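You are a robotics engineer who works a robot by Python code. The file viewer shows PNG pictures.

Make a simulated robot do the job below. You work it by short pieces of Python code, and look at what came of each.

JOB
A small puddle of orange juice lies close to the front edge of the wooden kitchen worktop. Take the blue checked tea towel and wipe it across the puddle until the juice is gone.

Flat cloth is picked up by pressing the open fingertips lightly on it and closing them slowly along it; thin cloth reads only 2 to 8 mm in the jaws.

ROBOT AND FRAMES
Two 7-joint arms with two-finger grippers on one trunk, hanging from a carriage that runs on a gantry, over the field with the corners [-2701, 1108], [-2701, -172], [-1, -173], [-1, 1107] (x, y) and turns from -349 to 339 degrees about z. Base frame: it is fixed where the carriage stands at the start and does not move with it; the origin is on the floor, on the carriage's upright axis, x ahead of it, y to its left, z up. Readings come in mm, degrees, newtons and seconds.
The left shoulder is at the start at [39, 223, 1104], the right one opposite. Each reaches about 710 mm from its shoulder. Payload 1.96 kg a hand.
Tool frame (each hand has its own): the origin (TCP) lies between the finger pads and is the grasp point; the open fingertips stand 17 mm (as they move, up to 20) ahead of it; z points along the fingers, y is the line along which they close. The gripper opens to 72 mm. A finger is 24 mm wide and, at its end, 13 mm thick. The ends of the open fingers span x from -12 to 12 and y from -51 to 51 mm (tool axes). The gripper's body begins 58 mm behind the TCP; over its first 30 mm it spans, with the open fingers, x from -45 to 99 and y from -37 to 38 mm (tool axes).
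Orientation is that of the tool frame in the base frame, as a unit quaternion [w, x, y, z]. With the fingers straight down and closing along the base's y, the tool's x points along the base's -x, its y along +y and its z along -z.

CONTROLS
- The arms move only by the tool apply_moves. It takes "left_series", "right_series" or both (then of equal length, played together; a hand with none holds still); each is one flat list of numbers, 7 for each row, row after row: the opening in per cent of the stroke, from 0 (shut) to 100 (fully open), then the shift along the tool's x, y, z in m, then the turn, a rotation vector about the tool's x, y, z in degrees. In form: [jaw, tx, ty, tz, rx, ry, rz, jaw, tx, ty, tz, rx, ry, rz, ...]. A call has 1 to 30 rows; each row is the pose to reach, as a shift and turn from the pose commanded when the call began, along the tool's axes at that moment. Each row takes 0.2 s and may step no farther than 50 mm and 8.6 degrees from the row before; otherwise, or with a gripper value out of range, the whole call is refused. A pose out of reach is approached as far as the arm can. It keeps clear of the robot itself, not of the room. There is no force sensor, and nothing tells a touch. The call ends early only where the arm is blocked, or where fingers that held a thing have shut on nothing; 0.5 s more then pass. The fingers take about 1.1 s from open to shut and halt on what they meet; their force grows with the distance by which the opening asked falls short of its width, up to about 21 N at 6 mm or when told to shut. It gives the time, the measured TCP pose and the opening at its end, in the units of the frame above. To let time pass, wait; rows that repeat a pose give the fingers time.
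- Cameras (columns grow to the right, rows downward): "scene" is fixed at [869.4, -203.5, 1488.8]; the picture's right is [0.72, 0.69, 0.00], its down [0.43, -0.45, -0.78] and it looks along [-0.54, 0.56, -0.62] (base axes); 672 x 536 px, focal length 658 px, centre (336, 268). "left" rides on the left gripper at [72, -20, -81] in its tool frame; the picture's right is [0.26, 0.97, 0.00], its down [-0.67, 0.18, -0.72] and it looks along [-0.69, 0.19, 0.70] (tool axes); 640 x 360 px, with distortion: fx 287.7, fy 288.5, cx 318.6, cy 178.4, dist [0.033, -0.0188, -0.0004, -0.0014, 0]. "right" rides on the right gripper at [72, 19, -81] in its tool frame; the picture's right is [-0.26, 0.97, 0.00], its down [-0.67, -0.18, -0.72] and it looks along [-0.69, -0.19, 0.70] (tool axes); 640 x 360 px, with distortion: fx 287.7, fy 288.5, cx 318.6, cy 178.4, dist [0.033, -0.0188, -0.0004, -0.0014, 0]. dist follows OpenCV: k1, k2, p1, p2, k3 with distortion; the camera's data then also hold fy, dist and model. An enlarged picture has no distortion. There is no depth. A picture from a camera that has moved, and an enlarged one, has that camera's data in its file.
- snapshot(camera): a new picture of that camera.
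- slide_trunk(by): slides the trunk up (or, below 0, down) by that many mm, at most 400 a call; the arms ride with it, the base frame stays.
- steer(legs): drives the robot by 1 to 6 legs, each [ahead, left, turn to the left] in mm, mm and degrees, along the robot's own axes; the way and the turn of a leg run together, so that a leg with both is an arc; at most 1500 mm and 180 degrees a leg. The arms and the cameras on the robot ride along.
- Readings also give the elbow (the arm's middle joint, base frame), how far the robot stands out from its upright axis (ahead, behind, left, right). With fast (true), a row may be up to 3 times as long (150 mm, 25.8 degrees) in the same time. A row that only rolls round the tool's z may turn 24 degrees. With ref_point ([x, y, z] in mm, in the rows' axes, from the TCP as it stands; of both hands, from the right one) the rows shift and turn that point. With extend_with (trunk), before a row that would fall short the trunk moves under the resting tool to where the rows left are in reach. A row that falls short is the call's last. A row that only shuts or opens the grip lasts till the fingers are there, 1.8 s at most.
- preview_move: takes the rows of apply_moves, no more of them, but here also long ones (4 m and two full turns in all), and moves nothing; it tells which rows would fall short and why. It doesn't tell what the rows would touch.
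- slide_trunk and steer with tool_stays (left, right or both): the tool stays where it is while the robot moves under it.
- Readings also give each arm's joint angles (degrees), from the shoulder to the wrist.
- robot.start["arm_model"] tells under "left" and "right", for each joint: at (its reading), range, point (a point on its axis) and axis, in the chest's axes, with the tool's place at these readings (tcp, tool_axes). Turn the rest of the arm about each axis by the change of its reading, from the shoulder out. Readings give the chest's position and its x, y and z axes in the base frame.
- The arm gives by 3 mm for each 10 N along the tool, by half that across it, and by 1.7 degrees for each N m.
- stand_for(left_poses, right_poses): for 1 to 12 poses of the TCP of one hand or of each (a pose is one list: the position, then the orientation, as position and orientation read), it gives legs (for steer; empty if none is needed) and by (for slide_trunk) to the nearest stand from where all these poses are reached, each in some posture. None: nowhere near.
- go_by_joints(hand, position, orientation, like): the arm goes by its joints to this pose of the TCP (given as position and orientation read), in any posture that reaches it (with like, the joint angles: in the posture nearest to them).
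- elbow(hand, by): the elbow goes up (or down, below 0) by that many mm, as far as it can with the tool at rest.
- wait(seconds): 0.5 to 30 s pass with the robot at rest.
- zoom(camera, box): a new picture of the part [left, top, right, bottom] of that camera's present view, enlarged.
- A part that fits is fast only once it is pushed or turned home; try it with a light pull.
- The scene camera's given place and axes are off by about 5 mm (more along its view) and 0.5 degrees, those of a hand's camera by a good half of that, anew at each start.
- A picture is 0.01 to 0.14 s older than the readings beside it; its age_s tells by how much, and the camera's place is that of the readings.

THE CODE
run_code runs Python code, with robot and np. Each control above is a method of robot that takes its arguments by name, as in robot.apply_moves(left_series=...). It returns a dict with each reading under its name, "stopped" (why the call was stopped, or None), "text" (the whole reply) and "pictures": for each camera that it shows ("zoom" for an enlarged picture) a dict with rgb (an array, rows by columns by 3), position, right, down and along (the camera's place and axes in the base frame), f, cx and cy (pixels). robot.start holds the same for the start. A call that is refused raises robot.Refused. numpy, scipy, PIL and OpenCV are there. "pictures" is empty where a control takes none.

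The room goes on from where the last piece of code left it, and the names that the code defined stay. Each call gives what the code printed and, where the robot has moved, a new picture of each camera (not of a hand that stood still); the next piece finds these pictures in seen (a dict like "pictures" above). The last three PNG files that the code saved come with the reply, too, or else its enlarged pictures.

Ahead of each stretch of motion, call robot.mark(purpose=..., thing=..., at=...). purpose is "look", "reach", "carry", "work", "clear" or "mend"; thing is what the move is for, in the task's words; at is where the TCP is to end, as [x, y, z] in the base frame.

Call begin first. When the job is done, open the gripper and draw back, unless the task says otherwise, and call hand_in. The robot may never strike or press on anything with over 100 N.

Request:
begin()

```text
The code runs in /workdir/runs/start0.
t: 0.0
left_position: [297.9, 343.2, 1194.0]
left_orientation: [0.0, 0.0, 1.0, 0.0]
left_grip_width: 72.1
left_joint angles: [169.5, -3.9, -50.0, 87.8, -81.2, -79.4, 31.7]
left_elbow: [104.2, 226.2, 1359.9]
right_position: [367.9, 20.0, 1111.5]
right_orientation: [0.001, 0.0, 1.0, 0.0]
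right_grip_width: 71.9
right_joint angles: [153.7, -13.3, 47.5, 74.8, 42.0, -73.8, 7.1]
right_elbow: [165.8, -144.8, 1319.0]
trunk travel left (down, up): [-427.0, 413.0]
robot x, y, heading: [1.3, 1.0, -0.1]
stands out: [413.0, 94.0, 428.0, 284.0]
chest position: [-0.7, 0.8, 1104.6]
chest axes: [[1.0, 0.0, 0.0], [0.0, 1.0, 0.0], [0.0, 0.0, 1.0]]
at 0 s; pictures: scene, right, left
```

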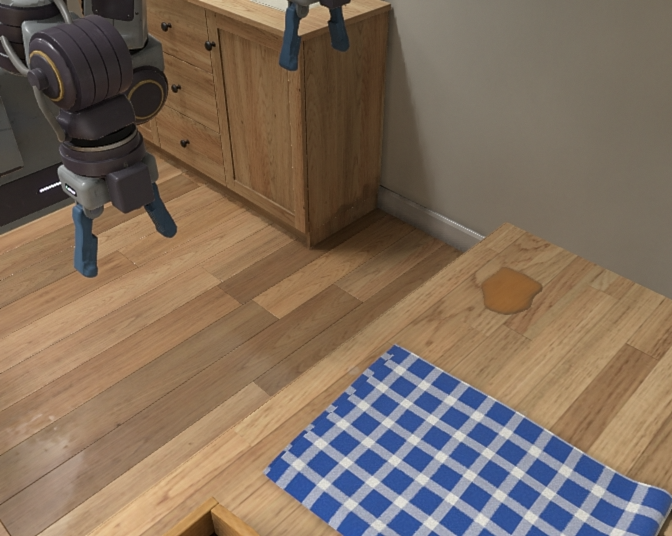

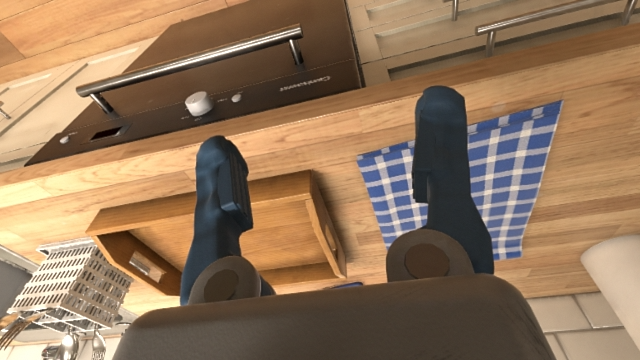

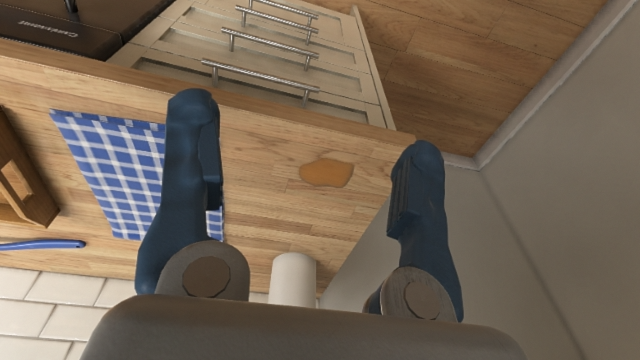

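```python
import numpy as np, cv2
from PIL import Image
s=robot.start
for k,v in s.items():
    if k not in('pictures','text'): print(k,v)
for c,p in s['pictures'].items():
    print(c,{k:v for k,v in p.items() if k!='rgb'})
    Image.fromarray(p['rgb']).resize((p['rgb'].shape[1]*2,p['rgb'].shape[0]*2),Image.LANCZOS).save(f's_{c}.png')
```

```text
stopped None
t 0.0
left_position [297.9, 343.2, 1194.0]
left_orientation [0.0, 0.0, 1.0, 0.0]
left_grip_width 72.1
left_joint angles [169.5, -3.9, -50.0, 87.8, -81.2, -79.4, 31.7]
left_elbow [104.2, 226.2, 1359.9]
right_position [367.9, 20.0, 1111.5]
right_orientation [0.001, 0.0, 1.0, 0.0]
right_grip_width 71.9
right_joint angles [153.7, -13.3, 47.5, 74.8, 42.0, -73.8, 7.1]
right_elbow [165.8, -144.8, 1319.0]
trunk travel left (down, up) [-427.0, 413.0]
robot x, y, heading [1.3, 1.0, -0.1]
stands out [413.0, 94.0, 428.0, 284.0]
chest position [-0.7, 0.8, 1104.6]
chest axes [[1.0, 0.0, 0.0], [0.0, 1.0, 0.0], [0.0, 0.0, 1.0]]
arm_model {'left': {'at': [169.54, -3.87, -50.03, 87.79, -81.15, -79.41, 31.69], 'range': [[-66.0, 170.0], [-23.0, 147.0], [-147.0, 147.0], [2.0, 144.0], [-84.0, 84.0], [-115.0, 115.0], [-172.0, 172.0]], 'point': [[40.0, 157.9, 0.0], [40.0, 222.7, 0.0], [54.2, 217.4, 76.7], [105.0, 226.3, 253.9], [241.5, 379.0, 275.5], [299.5, 343.1, 262.7], [299.5, 343.1, 207.7]], 'axis': [[0.0, -1.0, 0.0], [-0.9834, 0.0, 0.1815], [-0.1811, 0.0675, -0.9811], [-0.7457, 0.641, 0.1818], [0.1562, -0.097, 0.983], [-0.5253, -0.8509, -0.0005], [-0.0002, -0.0004, 1.0]], 'slides': [False, False, False, False, False, False, False], 'tcp': [299.6, 343.2, 89.7], 'tool_axes': [[-1.0, -0.0001, -0.0002], [-0.0001, 1.0, 0.0004], [0.0002, 0.0004, -1.0]]}, 'right': {'at': [153.75, -13.33, 47.51, 74.81, 42.02, -73.79, 7.09], 'range': [[-66.0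, 170.0], [-23.0, 147.0], [-147.0, 147.0], [2.0, 144.0], [-84.0, 84.0], [-115.0, 115.0], [-172.0, 172.0]], 'point': [[40.0, -157.9, 0.0], [40.0, -222.7, 0.0], [73.6, -204.7, 68.2], [166.9, -142.7, 214.9], [302.0, 11.9, 199.4], [368.2, 20.1, 180.0], [368.2, 20.1, 125.0]], 'axis': [[0.0, -1.0, 0.0], [0.8969, 0.0, -0.4423], [0.4304, 0.2306, 0.8727], [-0.7302, 0.6573, 0.1864], [-0.2763, -0.0345, -0.9604], [0.1242, -0.9923, -0.0001], [0.0006, 0.0001, -1.0]], 'slides': [False, False, False, False, False, False, False], 'tcp': [368.3, 20.2, 7.0], 'tool_axes': [[-1.0, -0.0008, -0.0006], [-0.0008, 1.0, 0.0001], [0.0006, 0.0001, -1.0]]}}
scene {'position': array([ 869.4, -203.5, 1488.8]), 'right': array([0.7192, 0.6948, 0.    ]), 'down': array([ 0.4331, -0.4483, -0.782 ]), 'along': array([-0.5433,  0.5624, -0.6233]), 'f': 658.2, 'cx': 336.0, 'cy': 268.0, 'age_s': 0.13}
right {'position': array([ 295.2,   38.6, 1191.3]), 'right': array([0.2597, 0.9657, 0.0011]), 'down': array([ 0.6745, -0.1822,  0.7154]), 'along': array([ 0.6911, -0.1851, -0.6987]), 'f': 287.7, 'cx': 318.6, 'cy': 178.4, 'fy': 288.5, 'dist': array([ 0.033 , -0.0188, -0.0004, -0.0014,  0.    ]), 'model': 'radial', 'age_s': 0.114}
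left {'position': array([ 226.9,  324. , 1273.1]), 'right': array([-2.618e-01,  9.652e-01, -3.000e-04]), 'down': array([0.6734, 0.1829, 0.7162]), 'along': array([ 0.6914,  0.1873, -0.6979]), 'f': 287.7, 'cx': 318.6, 'cy': 178.4, 'fy': 288.5, 'dist': array([ 0.033 , -0.0188, -0.0004, -0.0014,  0.    ]), 'model': 'radial', 'age_s': 0.11}
at 0 s; pictures: s_scene.png, s_right.png, s_left.png
```

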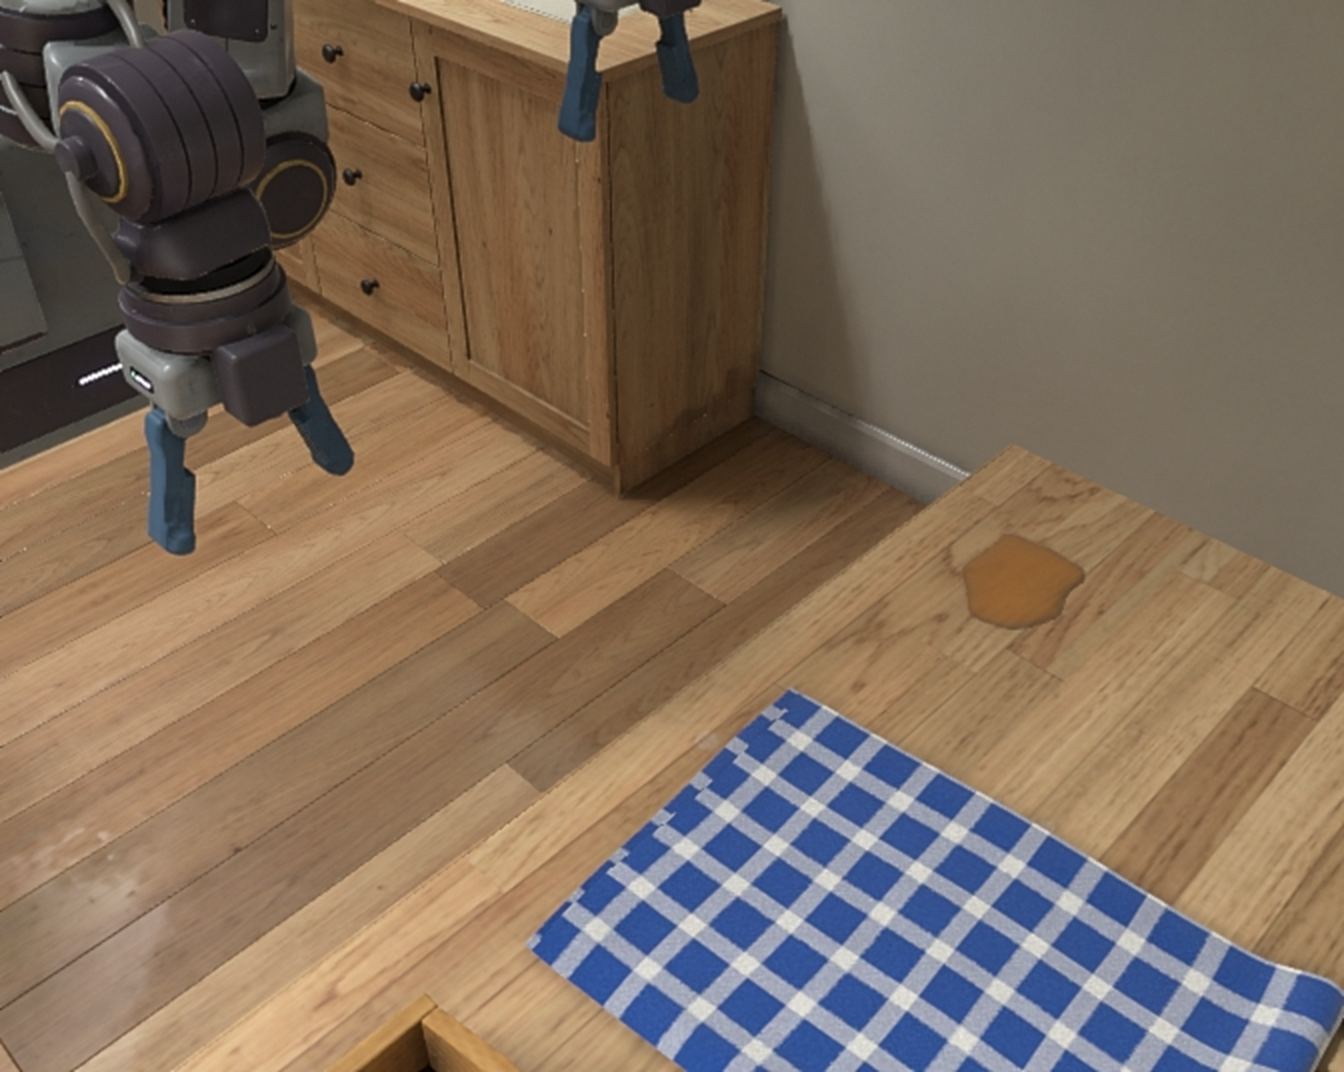

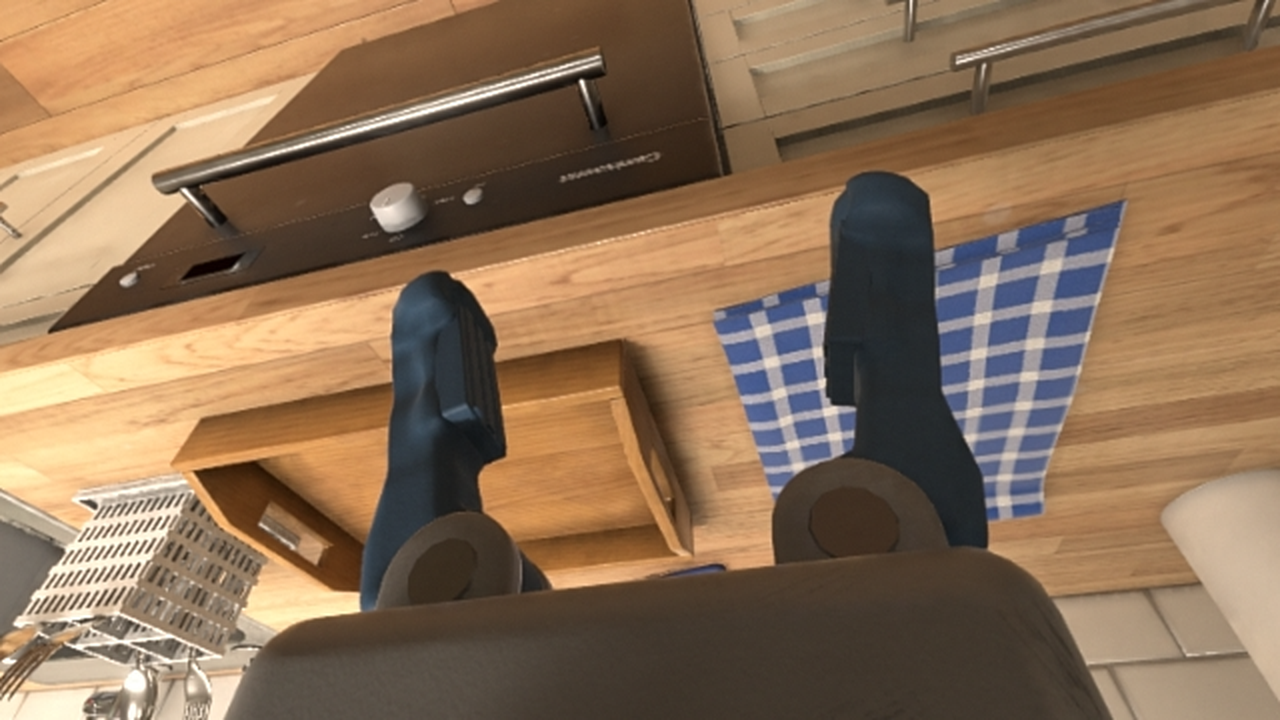

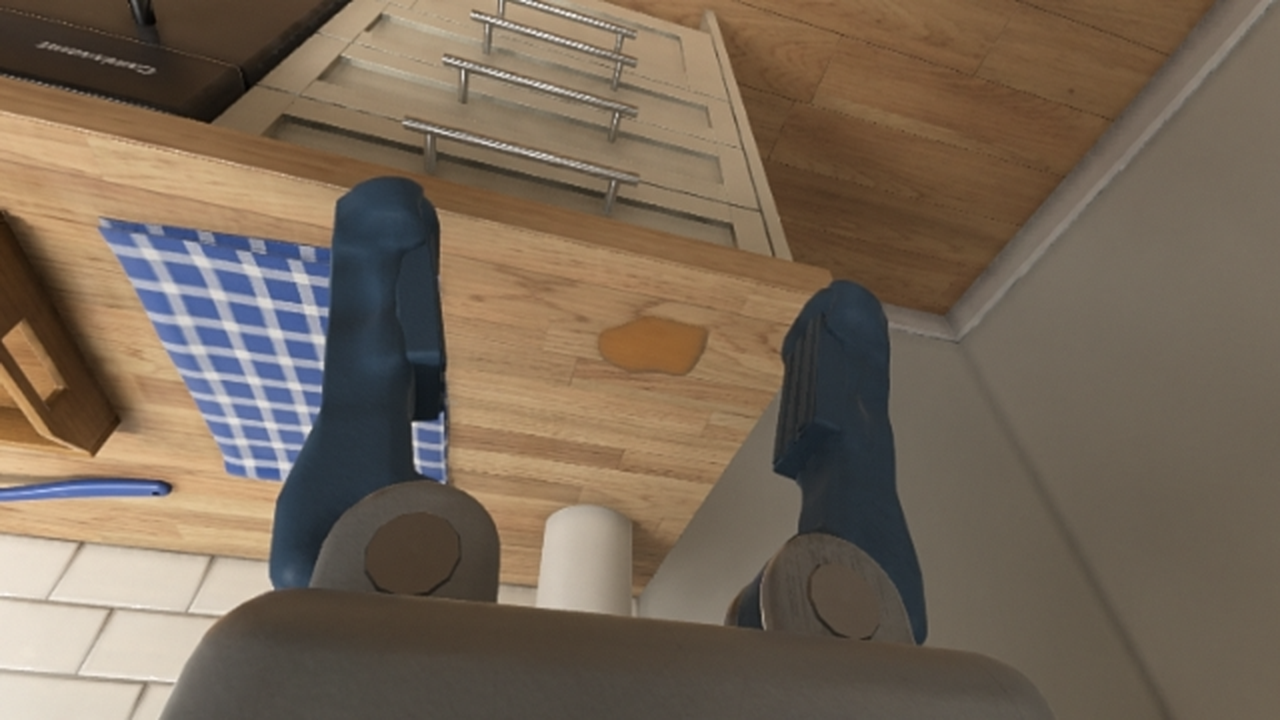

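```python
def ray(p,u,v):
    if 'dist' in p and p.get('dist') is not None:
        K=np.array([[p['f'],0,p['cx']],[0,p.get('fy',p['f']),p['cy']],[0,0,1]])
        x,y=cv2.undistortPoints(np.array([[[u,v]]],float),K,np.array(p['dist'],float))[0,0]
    else:
        x=(u-p['cx'])/p['f']; y=(v-p['cy'])/p.get('fy',p['f'])
    d=np.array(p['right'])*x+np.array(p['down'])*y+np.array(p['along'])
    return np.array(p['position'],float),d/np.linalg.norm(d)
def tri(*rs):
    A=np.zeros((3,3));b=np.zeros(3)
    for o,d in rs:
        M=np.eye(3)-np.outer(d,d);A+=M;b+=M@o
    X=np.linalg.solve(A,b)
    return X.round(1),[round(float(np.linalg.norm(np.cross(X-o,d))),1) for o,d in rs]
def onz(p,u,v,z):
    o,d=ray(p,u,v); return (o+d*(z-o[2])/d[2]).round(1)
def proj(p,X):
    X=np.array(X,float)-p['position']
    c=np.array([X@p['right'],X@p['down'],X@p['along']])
    if p.get('dist') is not None:
        K=np.array([[p['f'],0,p['cx']],[0,p.get('fy',p['f']),p['cy']],[0,0,1]])
        return cv2.projectPoints(c[None],np.zeros(3),np.zeros(3),K,np.array(p['dist'],float))[0][0,0]
    return np.array([p['cx']+p['f']*c[0]/c[2],p['cy']+p['f']*c[1]/c[2]])
P=s['pictures'];S,Rr,L=P['scene'],P['right'],P['left']
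print('front right corner',tri(ray(S,264,471),ray(Rr,357,155.5),ray(L,50,109)))
print('front left corner',tri(ray(S,395.5,344.5),ray(Rr,562.5,100)))
print('puddle',tri(ray(S,511,290),ray(L,326,173)))
print('table corner',tri(ray(S,506,222.5),ray(L,416,142)))
Z={}
for n,c,b in [('a','scene',[440,200,600,330]),('b','scene',[240,320,460,500]),('c','left',[20,80,260,260])]:
    r=robot.zoom(camera=c,box=b);Z[n]=r['pictures']['zoom']
    print({k:v for k,v in Z[n].items() if k!='rgb'},Z[n]['rgb'].shape)
```

```text
front right corner (array([543.4,  23.8, 916.5]), [4.1, 2.8, 3.4])
front left corner (array([525.3, 254.3, 912.5]), [3.6, 3.6])
puddle (array([570.7, 434.4, 915.4]), [6.2, 6.2])
table corner (array([476. , 563.6, 909.5]), [12.5, 12.5])
{'position': array([ 869.4, -203.5, 1488.8]), 'right': array([0.7192, 0.6948, 0.    ]), 'down': array([ 0.4331, -0.4483, -0.782 ]), 'along': array([-0.5433,  0.5624, -0.6233]), 'f': 2713.8, 'cx': -422.6, 'cy': 280.4, 'age_s': 0.13} (536, 672, 3)
{'position': array([ 869.4, -203.5, 1488.8]), 'right': array([0.7192, 0.6948, 0.    ]), 'down': array([ 0.4331, -0.4483, -0.782 ]), 'along': array([-0.5433,  0.5624, -0.6233]), 'f': 1960.0, 'cx': 294.3, 'cy': -154.8, 'age_s': 0.13} (536, 672, 3)
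{'position': array([ 226.9,  324. , 1273.1]), 'right': array([-2.618e-01,  9.652e-01, -3.000e-04]), 'down': array([0.6734, 0.1829, 0.7162]), 'along': array([ 0.6914,  0.1873, -0.6979]), 'f': 577.2, 'cx': 655.7, 'cy': 195.7, 'age_s': 0.11} (358, 640, 3)
at 0 s; pictures: 002_zoom.png, 003_zoom.png, 004_zoom.png
```

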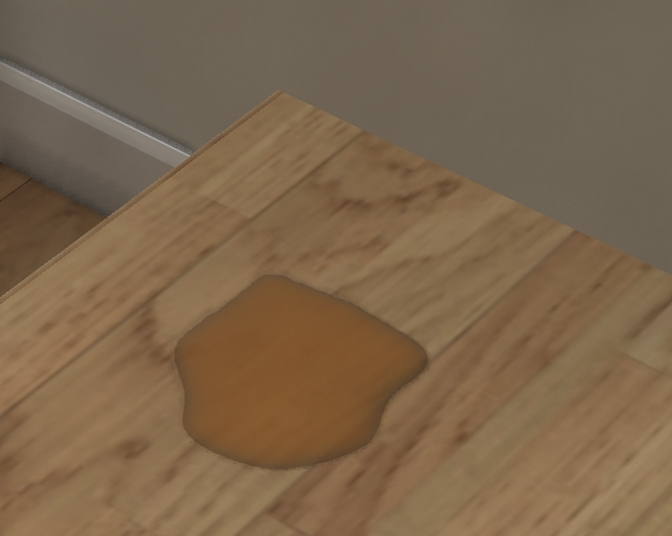

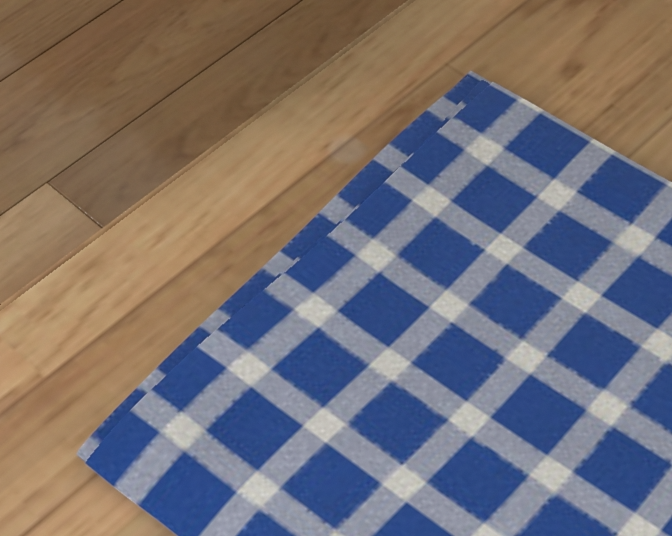

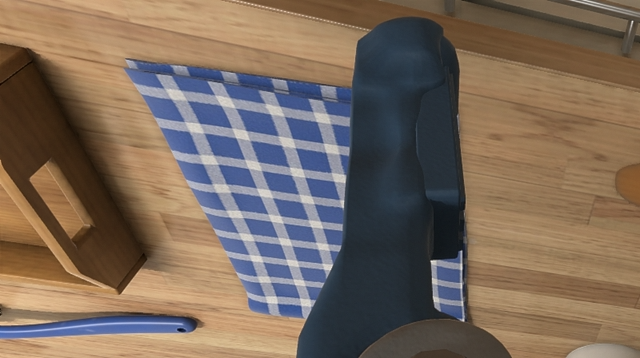

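```python
def ortho(p,z,x0=400,x1=1150,y0=-150,y1=700,sc=1.2,grid=True):
    # image up = +x, image left = +y
    H=int((x1-x0)*sc);W=int((y1-y0)*sc)
    xs=x1-np.arange(H)/sc; ys=y1-np.arange(W)/sc
    X,Y=np.meshgrid(xs,ys,indexing='ij')
    Q=np.stack([X,Y,np.full_like(X,z)],-1)-p['position']
    cz=Q@p['along'];a=Q@p['right']/cz;b=Q@p['down']/cz
    if p.get('dist') is not None:
        k1,k2,p1,p2,k3=p['dist'];r2=a*a+b*b;bad=r2>2.5;g=1+k1*r2+k2*r2*r2
        a,b=a*g+2*p1*a*b+p2*(r2+2*a*a),b*g+p1*(r2+2*b*b)+2*p2*a*b
        a[bad]=1e3
    u=a*p['f']+p['cx'];v=b*p.get('fy',p['f'])+p['cy'];u[cz<0]=-10
    im=cv2.remap(np.ascontiguousarray(p['rgb']),u.astype('f4'),v.astype('f4'),cv2.INTER_CUBIC)
    if grid:
        for x in range(int(np.ceil(x0/100))*100,x1+1,100):
            r=int((x1-x)*sc);cv2.line(im,(0,r),(W,r),(0,255,0),1);cv2.putText(im,f'x{x}',(2,r-2),0,.45,(255,255,0),1)
        for y in range(int(np.ceil(y0/100))*100,y1+1,100):
            c=int((y1-y)*sc);cv2.line(im,(c,0),(c,H),(0,255,0),1);cv2.putText(im,f'y{y}',(c+2,12),0,.45,(255,255,0),1)
    return im
for n,p in P.items(): Image.fromarray(ortho(p,912)).save(f'o_{n}.png')
```

```text
at 0 s; pictures: o_scene.png, o_right.png, o_left.png
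```

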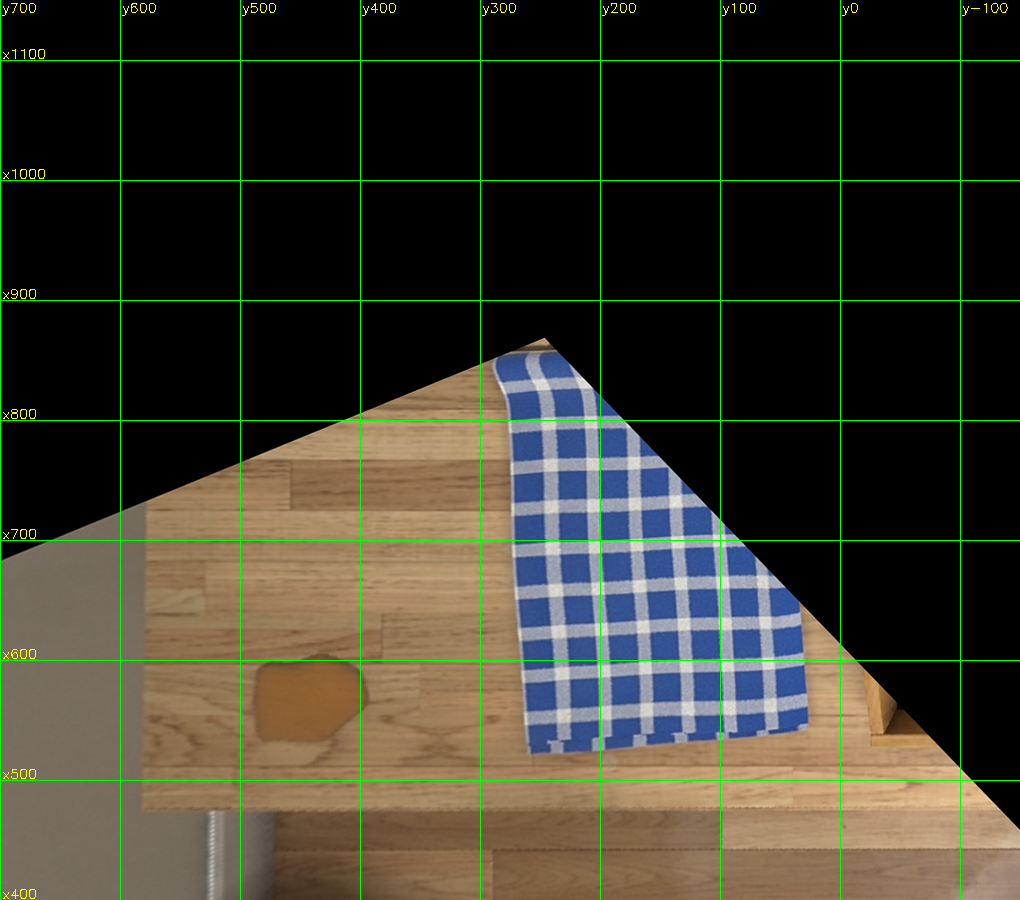

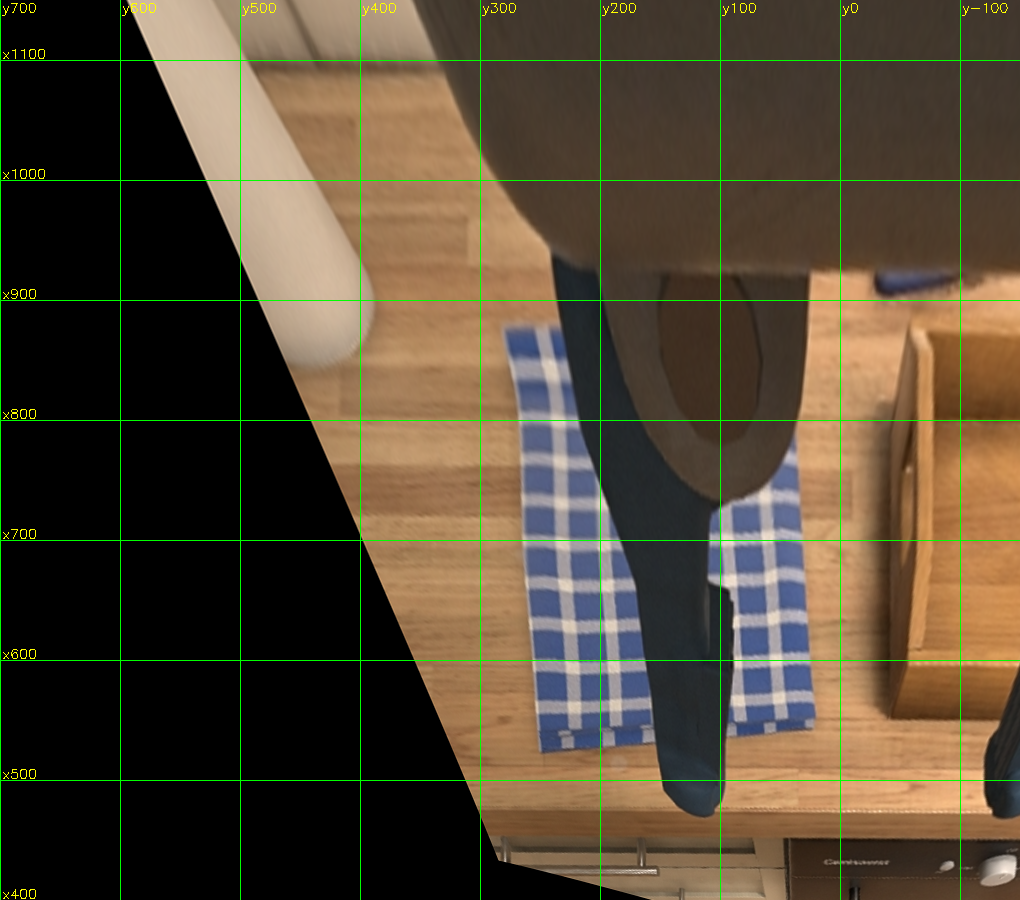

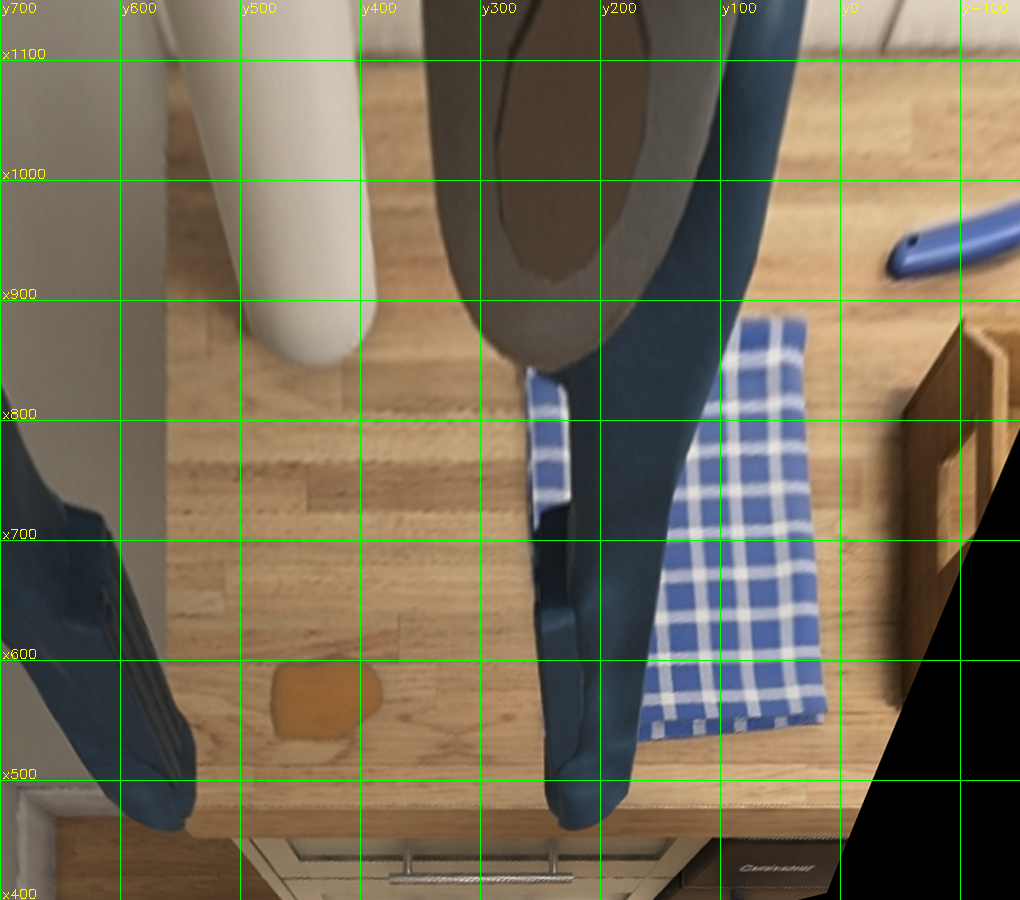

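```python
for n,c,b in [('d','scene',[572,450,672,536]),('e','right',[480,85,590,150]),('f','left',[40,95,150,160])]:
    r=robot.zoom(camera=c,box=b);Z[n]=r['pictures']['zoom']
print('room corner',onz(L,474,157,0),onz(L,607,0,0), onz(S,380,210,0))
q=[0,0,1,0]
print(robot.stand_for(left_poses=[[620,170,930]+q,[620,170,1050]+q,[560,510,930]+q,[640,480,930]+q,[540,400,930]+q])['text'])
```

```text
room corner [1076.9 1497.7    0. ] [ 246.6 1485.     0. ] [-563.  1537.6    0. ]
legs: [[0.0, 225.0, 0.0], [0.0, 0.0, -60.0]]
by: 0.0
at 0 s; pictures: scene, 005_zoom.png, 006_zoom.png, 007_zoom.png
```

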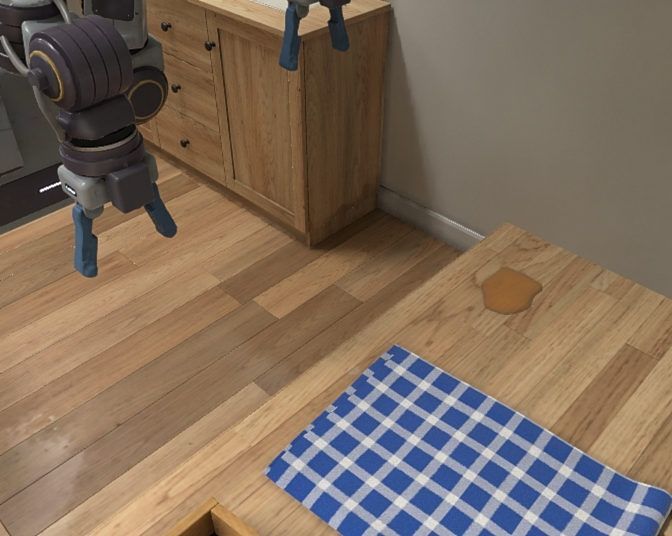

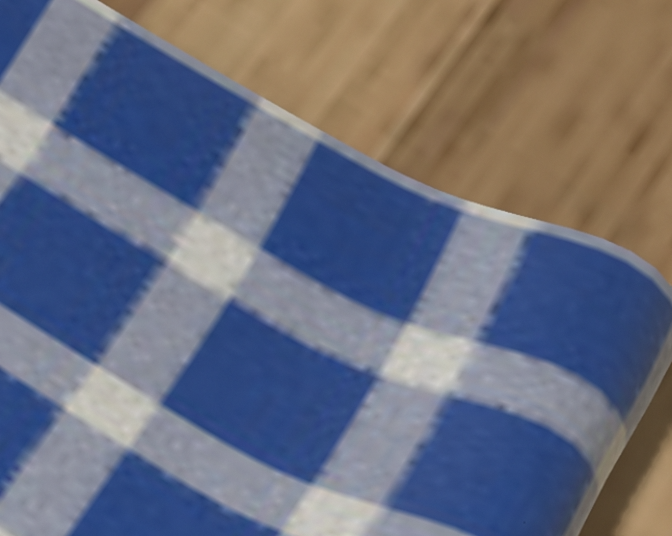

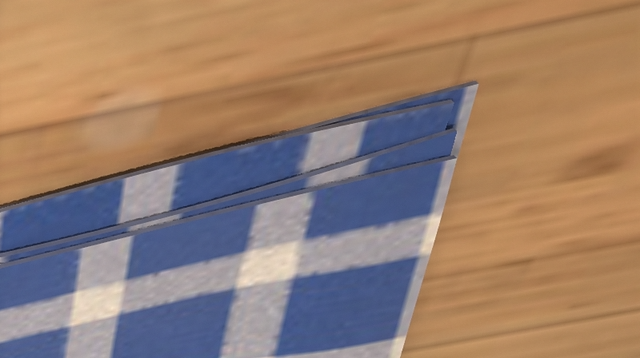

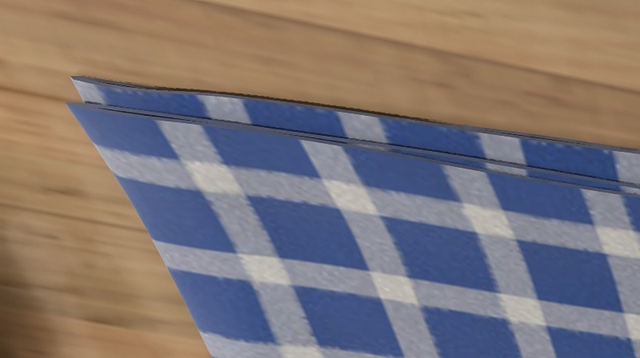

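```python
from scipy.spatial.transform import Rotation as Ro
def q2R(q): return Ro.from_quat([q[1],q[2],q[3],q[0]])
def R2q(R): x,y,z,w=R.as_quat(); return [float(w),float(x),float(y),float(z)]
R0=q2R([0,0,1,0])
Rg=Ro.from_euler('z',-86,degrees=True)*R0
qg=R2q(Rg);print(qg,Rg.as_matrix().round(2))
for poses in ([[655,140,930],[655,140,1030],[545,520,930],[600,520,930],[545,330,930]],
              [[675,135,930],[665,140,1080],[545,530,930],[620,530,930],[540,330,930]]):
    print(robot.stand_for(left_poses=[p+qg for p in poses])['text'])
```

```text
[0.0, 0.6819983600624986, 0.7313537016191706, 0.0] [[-0.07  1.    0.  ]
 [ 1.    0.07  0.  ]
 [ 0.    0.   -1.  ]]
legs: [[0.0, 225.0, 0.0], [0.0, 0.0, -60.0]]
by: 0.0
legs: [[0.0, 225.0, 0.0], [0.0, 0.0, -60.0]]
by: 0.0
at 0 s; pictures: scene
```

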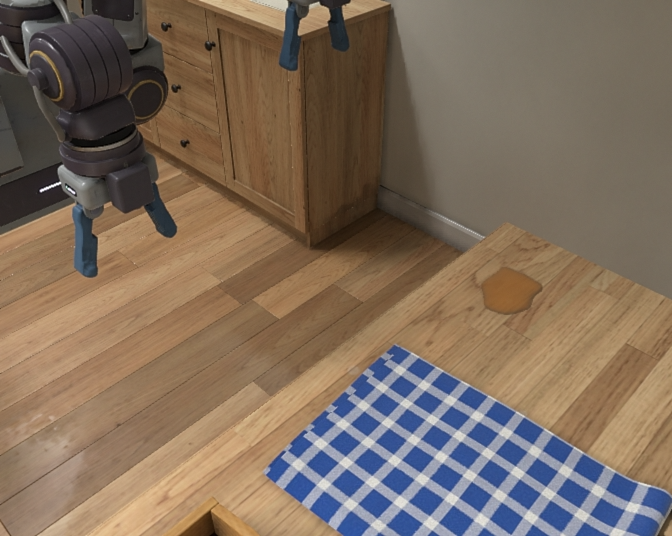

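```python
robot.mark(purpose="reach",thing="blue checked tea towel",at=[660,145,932])
r=robot.steer(legs=[[-121,202,-60]])
print(r['text'])
last=r
```

```text
t: 3.2
left_position: [444.3, 134.4, 1192.7]
left_orientation: [0.0, 0.502, 0.865, -0.001]
left_grip_width: 72.1
left_joint angles: [169.5, -3.9, -50.0, 87.8, -81.2, -79.4, 31.7]
left_elbow: [250.7, 247.9, 1357.4]
right_position: [198.6, -86.0, 1112.0]
right_orientation: [-0.001, 0.501, 0.865, 0.0]
right_grip_width: 71.9
right_joint angles: [153.7, -13.3, 47.5, 74.8, 42.0, -73.8, 7.1]
right_elbow: [-41.1, 7.5, 1316.7]
trunk travel left (down, up): [-427.0, 413.0]
robot x, y, heading: [-1.8, 222.1, -60.1]
stands out: [413.0, 94.0, 428.0, 284.0]
chest position: [-0.9, 225.0, 1103.1]
chest axes: [[0.4967, -0.8679, -0.0001], [0.8679, 0.4967, -0.0001], [0.0002, 0.0, 1.0]]
at 3 s; pictures: scene, right, left
```

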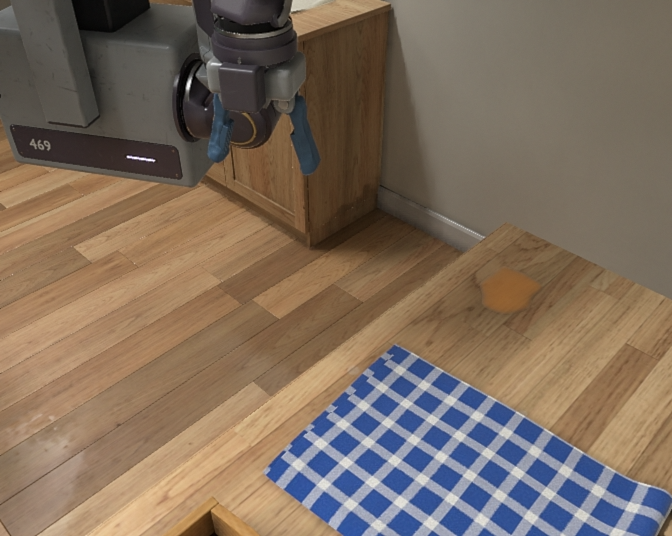

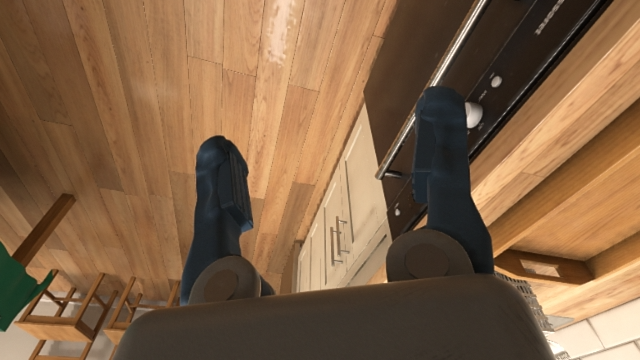

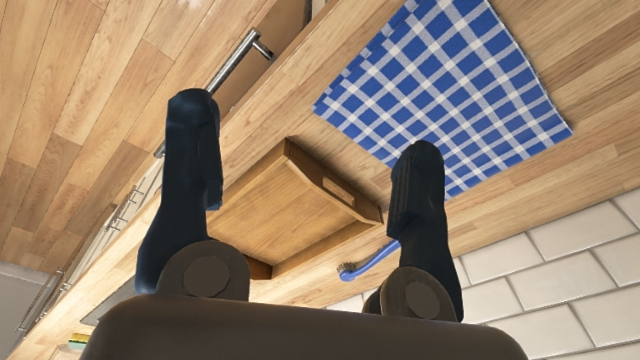

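```python
L1=seen['left'];S1=seen['scene']
cmd={'p':np.array(last['left_position'],float),'R':q2R(last['left_orientation'])}
def rows_for(poses):
    out=[]
    for jaw,p,R in poses:
        t=cmd['R'].inv().apply(np.array(p,float)-cmd['p'])/1000
        rv=(cmd['R'].inv()*R).as_rotvec(degrees=True)
        out+=[float(jaw)]+[float(x) for x in t]+[float(x) for x in rv]
    return out
def play(poses,show=True):
    global last
    r=robot.apply_moves(left_series=rows_for(poses))
    last=r
    if r['stopped'] is None:
        cmd['p']=np.array(poses[-1][1],float);cmd['R']=poses[-1][2]
    else:
        print('STOPPED',r['text'])
        cmd['p']=np.array(r['left_position'],float);cmd['R']=q2R(r['left_orientation'])
    if show: print('t',r['t'],'cmd',cmd['p'].round(1),'meas',r['left_position'],r['left_orientation'],'grip',r['left_grip_width'],'j',r['left_joint angles'],'elbow',r['left_elbow'],'chest',r['chest position'])
    return r
def ease(t): return t*t*(3-2*t)
def bez(pts,t):
    pts=[np.array(p,float) for p in pts]
    while len(pts)>1: pts=[a+(b-a)*t for a,b in zip(pts,pts[1:])]
    return pts[0]
def curve(pts,Ra,Rb,n,j0,j1=None,e=ease):
    j1=j0 if j1 is None else j1
    d=(Ra.inv()*Rb).as_rotvec()
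    return [(j0+(j1-j0)*(i/n),bez(pts,e(i/n)),Ra*Ro.from_rotvec(d*e(i/n))) for i in range(1,n+1)]
ps=curve([cmd['p'],[630,143,1130],[660,145,985]],cmd['R'],Rg,12,100)
pv=robot.preview_move(left_series=rows_for(ps+[(100,[660,145,930],Rg),(0,[600,300,970],Rg),(0,[570,340,930],Rg),(0,[570,520,930],Rg)]))
print(pv['text'])
```

```text
every row is in reach
at 3 s; pictures: scene
```

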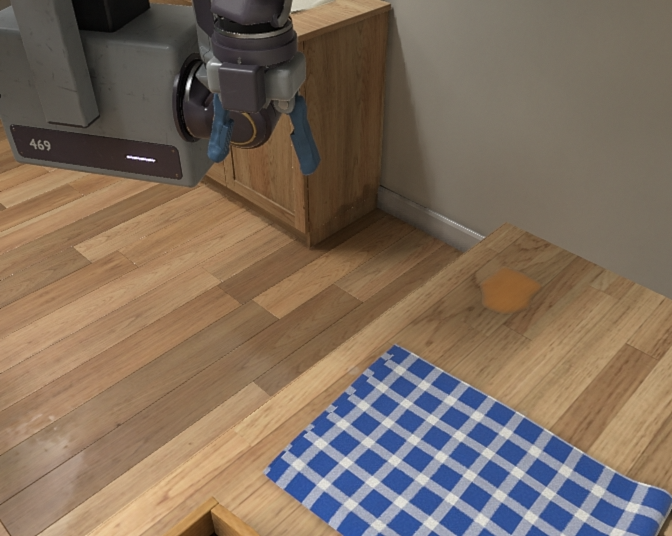

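```python
r=play(ps)
```

```text
t 6.2 cmd [660. 145. 985.] meas [661.0, 145.6, 986.6] [-0.001, 0.681, 0.733, -0.001] grip 72.1 j [126.1, 30.9, -50.7, 48.6, -62.8, -61.0, -18.9] elbow [433.1, 218.7, 1215.8] chest [-0.7, 225.1, 1103.0]
at 6 s; pictures: scene, left
```

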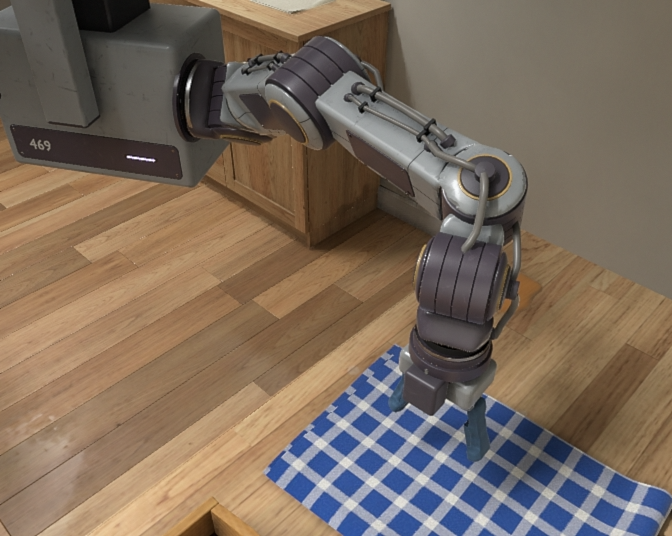

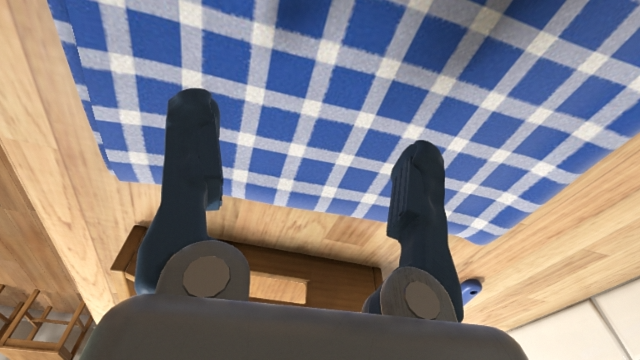

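```python
L2=seen['left'];S2=seen['scene']
from scipy import ndimage as ni
def crossings(p,z=917,sc=3):
    im=ortho(p,z,520,860,10,280,sc,False).astype(float)
    g=ni.gaussian_filter(im[...,0],2.5*sc)
    mx=(g==ni.maximum_filter(g,20*sc))&(g>150)&(ni.gaussian_filter(im[...,2],2.5*sc)>0.85*g)
    out=[]
    for r_,c_ in zip(*np.nonzero(mx)):
        X=[860-r_/sc,280-c_/sc,z]; out.append((np.array(X),proj(p,X)))
    return out,im.astype('u1')
cs={n:crossings(p) for n,p in dict(L=L,L1=L1,L2=L2,S=S,R=Rr).items()}
cam=dict(L=L,L1=L1,L2=L2,S=S,R=Rr)
for other in ['L1','L','S','R']:
    zs=[]
    for X,uv in cs['L2'][0]:
        d=[np.linalg.norm(X-Y) for Y,_ in cs[other][0]];i=int(np.argmin(d))
        if d[i]<14:
            T,e=tri(ray(L2,*uv),ray(cam[other],*cs[other][0][i][1]));zs.append(list(T)+[e[0]])
    zs=np.array(zs);print(other,len(zs),np.median(zs,0));
    if other=='L1':print(zs)
Image.fromarray(np.hstack([cs['L1'][1],cs['L2'][1]])).save('cmp.png')
```

```text
L1 32 [7.0095e+02 1.2685e+02 9.1020e+02 4.5000e-01]
[[8.576e+02 1.349e+02 9.188e+02 1.000e-01]
 [8.422e+02 9.730e+01 9.103e+02 1.700e+00]
 [8.419e+02 1.312e+02 9.093e+02 1.600e+00]
 [8.450e+02 1.660e+02 9.065e+02 1.800e+00]
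 [8.195e+02 2.004e+02 9.237e+02 0.000e+00]
 [8.059e+02 9.570e+01 9.088e+02 1.100e+00]
 [8.081e+02 1.285e+02 9.047e+02 1.100e+00]
 [8.122e+02 1.626e+02 8.992e+02 1.100e+00]
 [8.268e+02 1.984e+02 8.853e+02 8.000e-01]
 [7.725e+02 1.272e+02 9.053e+02 6.000e-01]
 [7.746e+02 1.614e+02 9.006e+02 3.000e-01]
 [7.819e+02 1.967e+02 8.919e+02 1.000e-01]
 [7.364e+02 1.265e+02 9.064e+02 2.000e-01]
 [7.349e+02 1.608e+02 9.054e+02 1.000e-01]
 [7.014e+02 5.700e+01 9.120e+02 4.000e-01]
 [7.014e+02 8.940e+01 9.079e+02 4.000e-01]
 [7.005e+02 1.253e+02 9.084e+02 1.000e-01]
 [6.980e+02 1.597e+02 9.081e+02 5.000e-01]
 [6.663e+02 5.390e+01 9.133e+02 1.000e-01]
 [6.656e+02 8.810e+01 9.108e+02 1.000e-01]
 [6.648e+02 1.228e+02 9.101e+02 4.000e-01]
 [6.631e+02 1.574e+02 9.093e+02 4.000e-01]
 [6.319e+02 5.230e+01 9.132e+02 0.000e+00]
 [6.306e+02 8.610e+01 9.118e+02 2.000e-01]
 [6.304e+02 1.205e+02 9.112e+02 6.000e-01]
 [6.274e+02 1.547e+02 9.126e+02 9.000e-01]
 [5.950e+02 1.187e+02 9.121e+02 1.100e+00]
 [5.939e+02 1.523e+02 9.123e+02 8.000e-01]
 [5.631e+02 4.800e+01 9.164e+02 2.000e-01]
 [5.614e+02 8.170e+01 9.155e+02 5.000e-01]
 [5.608e+02 1.161e+02 9.149e+02 9.000e-01]
 [5.605e+02 1.469e+02 9.167e+02 3.000e+00]]
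L 25 [665.2  93.5 916.4   2.9]
S 22 [665.2  130.1  918.45   1.7 ]
R 9 [6.648e+02 6.230e+01 9.147e+02 6.000e-01]
at 6 s; pictures: cmp.png
```

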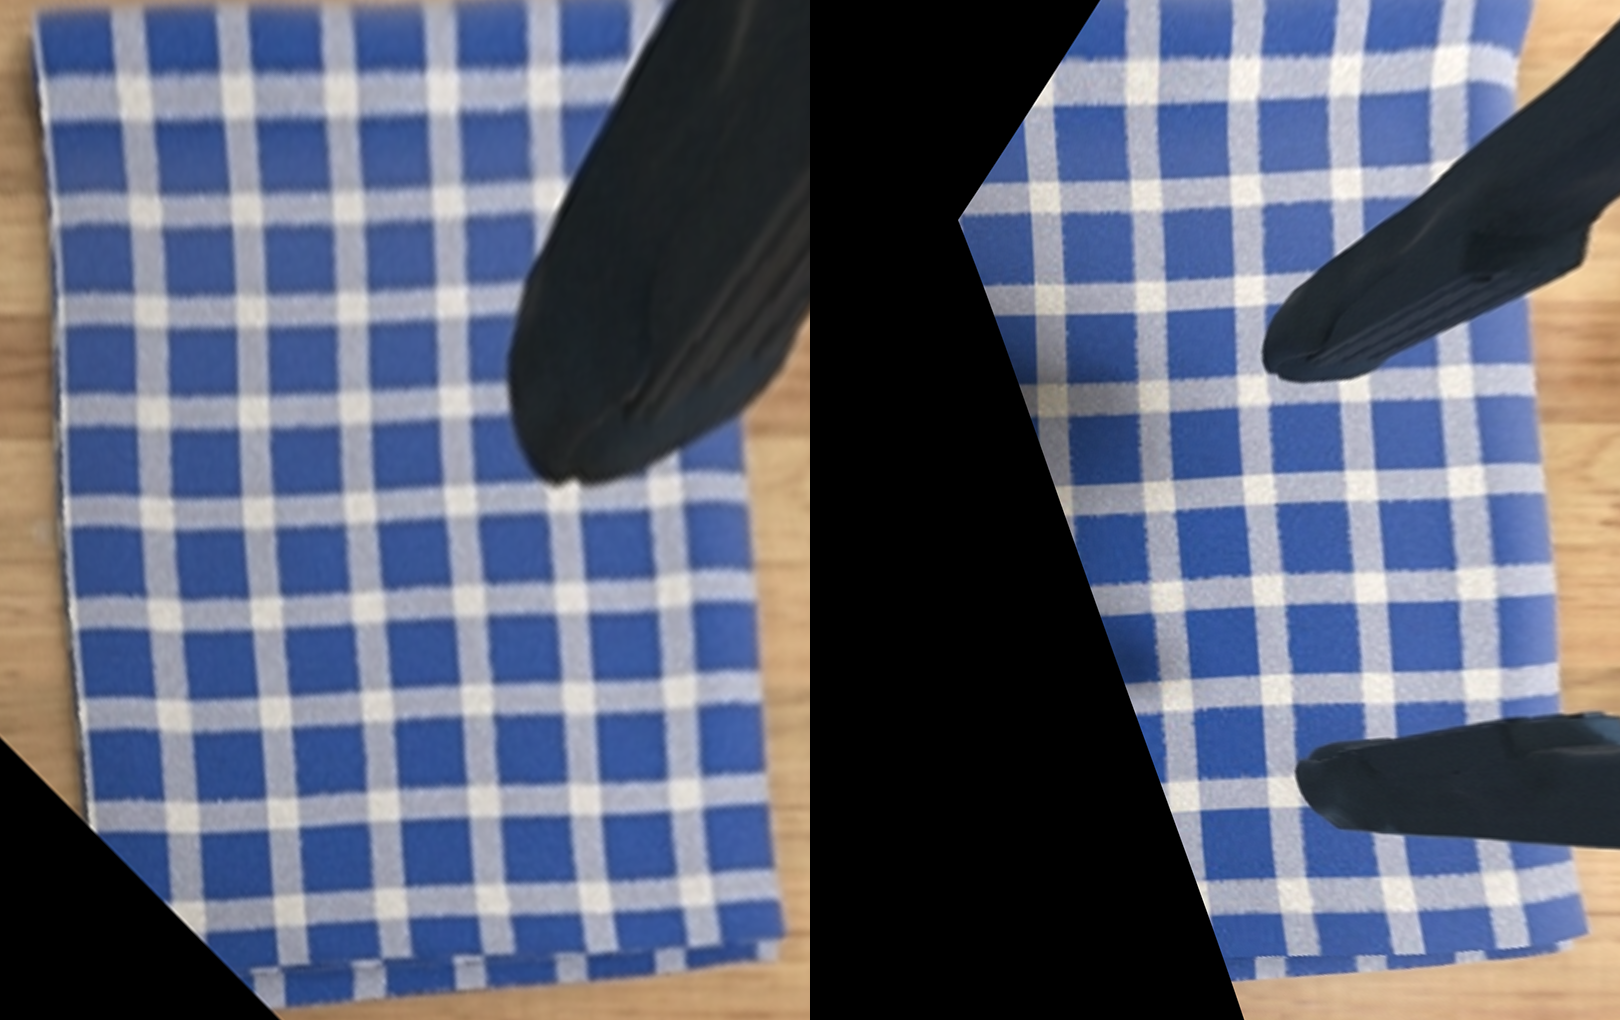

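```python
from scipy.optimize import least_squares
ref=[X for X,_ in cs['L1'][0] if X[0]<790 and X[1]<250]
obs=[]
for k,X in enumerate(ref):
    o=[]
    for n in cs:
        d=[np.linalg.norm(X-Y) for Y,_ in cs[n][0]];i=int(np.argmin(d))
        if d[i]<13:o.append((k,n,cs[n][0][i][1]))
    obs+=o
names=list(cam)
def camM(p): return np.stack([p['right'],p['down'],p['along']],1)
dirs=[camM(cam[n]).T@ray(cam[n],*uv)[1] for k,n,uv in obs]
def res(x):
    m=x[:6];per=x[6:36].reshape(5,6);pts=x[36:].reshape(-1,3)
    C={}
    for i,n in enumerate(names):
        e=per[i]+(m if n[0]=='L' else 0);M=camM(cam[n])
        C[n]=(cam[n]['position']+M@e[:3],M@Ro.from_rotvec(e[3:],degrees=True).as_matrix())
    out=[]
    for (k,n,uv),d in zip(obs,dirs):
        c=C[n][1].T@(pts[k]-C[n][0]);e=(c[:2]/c[2]-d[:2]/d[2])*cam[n]['f']/0.5
        out+=list(np.sign(e)*np.sqrt(2*np.log1p(e*e/2)))
    out+=list(m/np.array([3]*3+[.3]*3))
    for i,n in enumerate(names):
        sg={'S':[5,5,8]+[.5]*3,'R':[3]*3+[.3]*3}.get(n,[1]*3+[.15]*3);out+=list(per[i]/sg)
    out+=list((pts[:,2]-np.median(pts[:,2]))/4)
    return np.array(out)
x0=np.r_[np.zeros(36),np.ravel(ref)+np.random.randn(len(ref)*3)*.01]
f=least_squares(res,x0,max_nfev=40)
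print(f.x[:36].reshape(6,6).round(2));pts=f.x[36:].reshape(-1,3)
print(np.median(pts[:,2]));print(pts[(abs(pts[:,0]-660)<75)&(abs(pts[:,1]-145)<60)].round(1))
```

```text
[[ 1.25  0.66  2.17  0.06  0.24  0.17]
 [ 0.18 -0.    0.17  0.01  0.04 -0.01]
 [ 0.22  0.14 -0.38 -0.01  0.07  0.07]
 [-0.26 -0.06  0.45  0.02 -0.05 -0.02]
 [-2.55 -0.22  2.68 -0.47 -0.09 -0.15]
 [-0.56  1.86  0.2  -0.05  0.06 -0.12]]
914.7049534536566
[[733.3 130.  914.1]
 [730.9 163.  914.7]
 [729.6 198.  914.2]
 [699.7 128.2 914.3]
 [700.8  93.7 914. ]
 [697.2 161.6 914.4]
 [695.8 195.9 914.4]
 [666.9  90.8 914.1]
 [665.9 125.2 914.2]
 [663.9 159.  914.6]
 [661.7 193.2 914.5]
 [633.   88.4 914.3]
 [632.5 122.4 914.1]
 [629.7 155.8 914.9]
 [628.3 189.9 914.5]
 [598.9  86.1 914.5]
 [597.9 120.5 913.8]
 [597.  153.4 914.7]
 [594.4 187.3 914.8]]
at 6 s; pictures: none, as the robot has not moved
```

```python
robot.mark(purpose="reach",thing="blue checked tea towel",at=[660,145,929])
r=play([(100,[660,145,z],Rg) for z in (975,957,942,934,930,928)])
```

```text
t 7.6 cmd [660. 145. 928.] meas [660.9, 145.0, 930.8] [-0.002, 0.681, 0.732, 0.0] grip 72.1 j [118.0, 29.2, -52.7, 52.0, -61.2, -50.1, -21.5] elbow [438.2, 200.1, 1187.4] chest [-0.4, 225.2, 1103.1]
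at 8 s; pictures: scene, left
```

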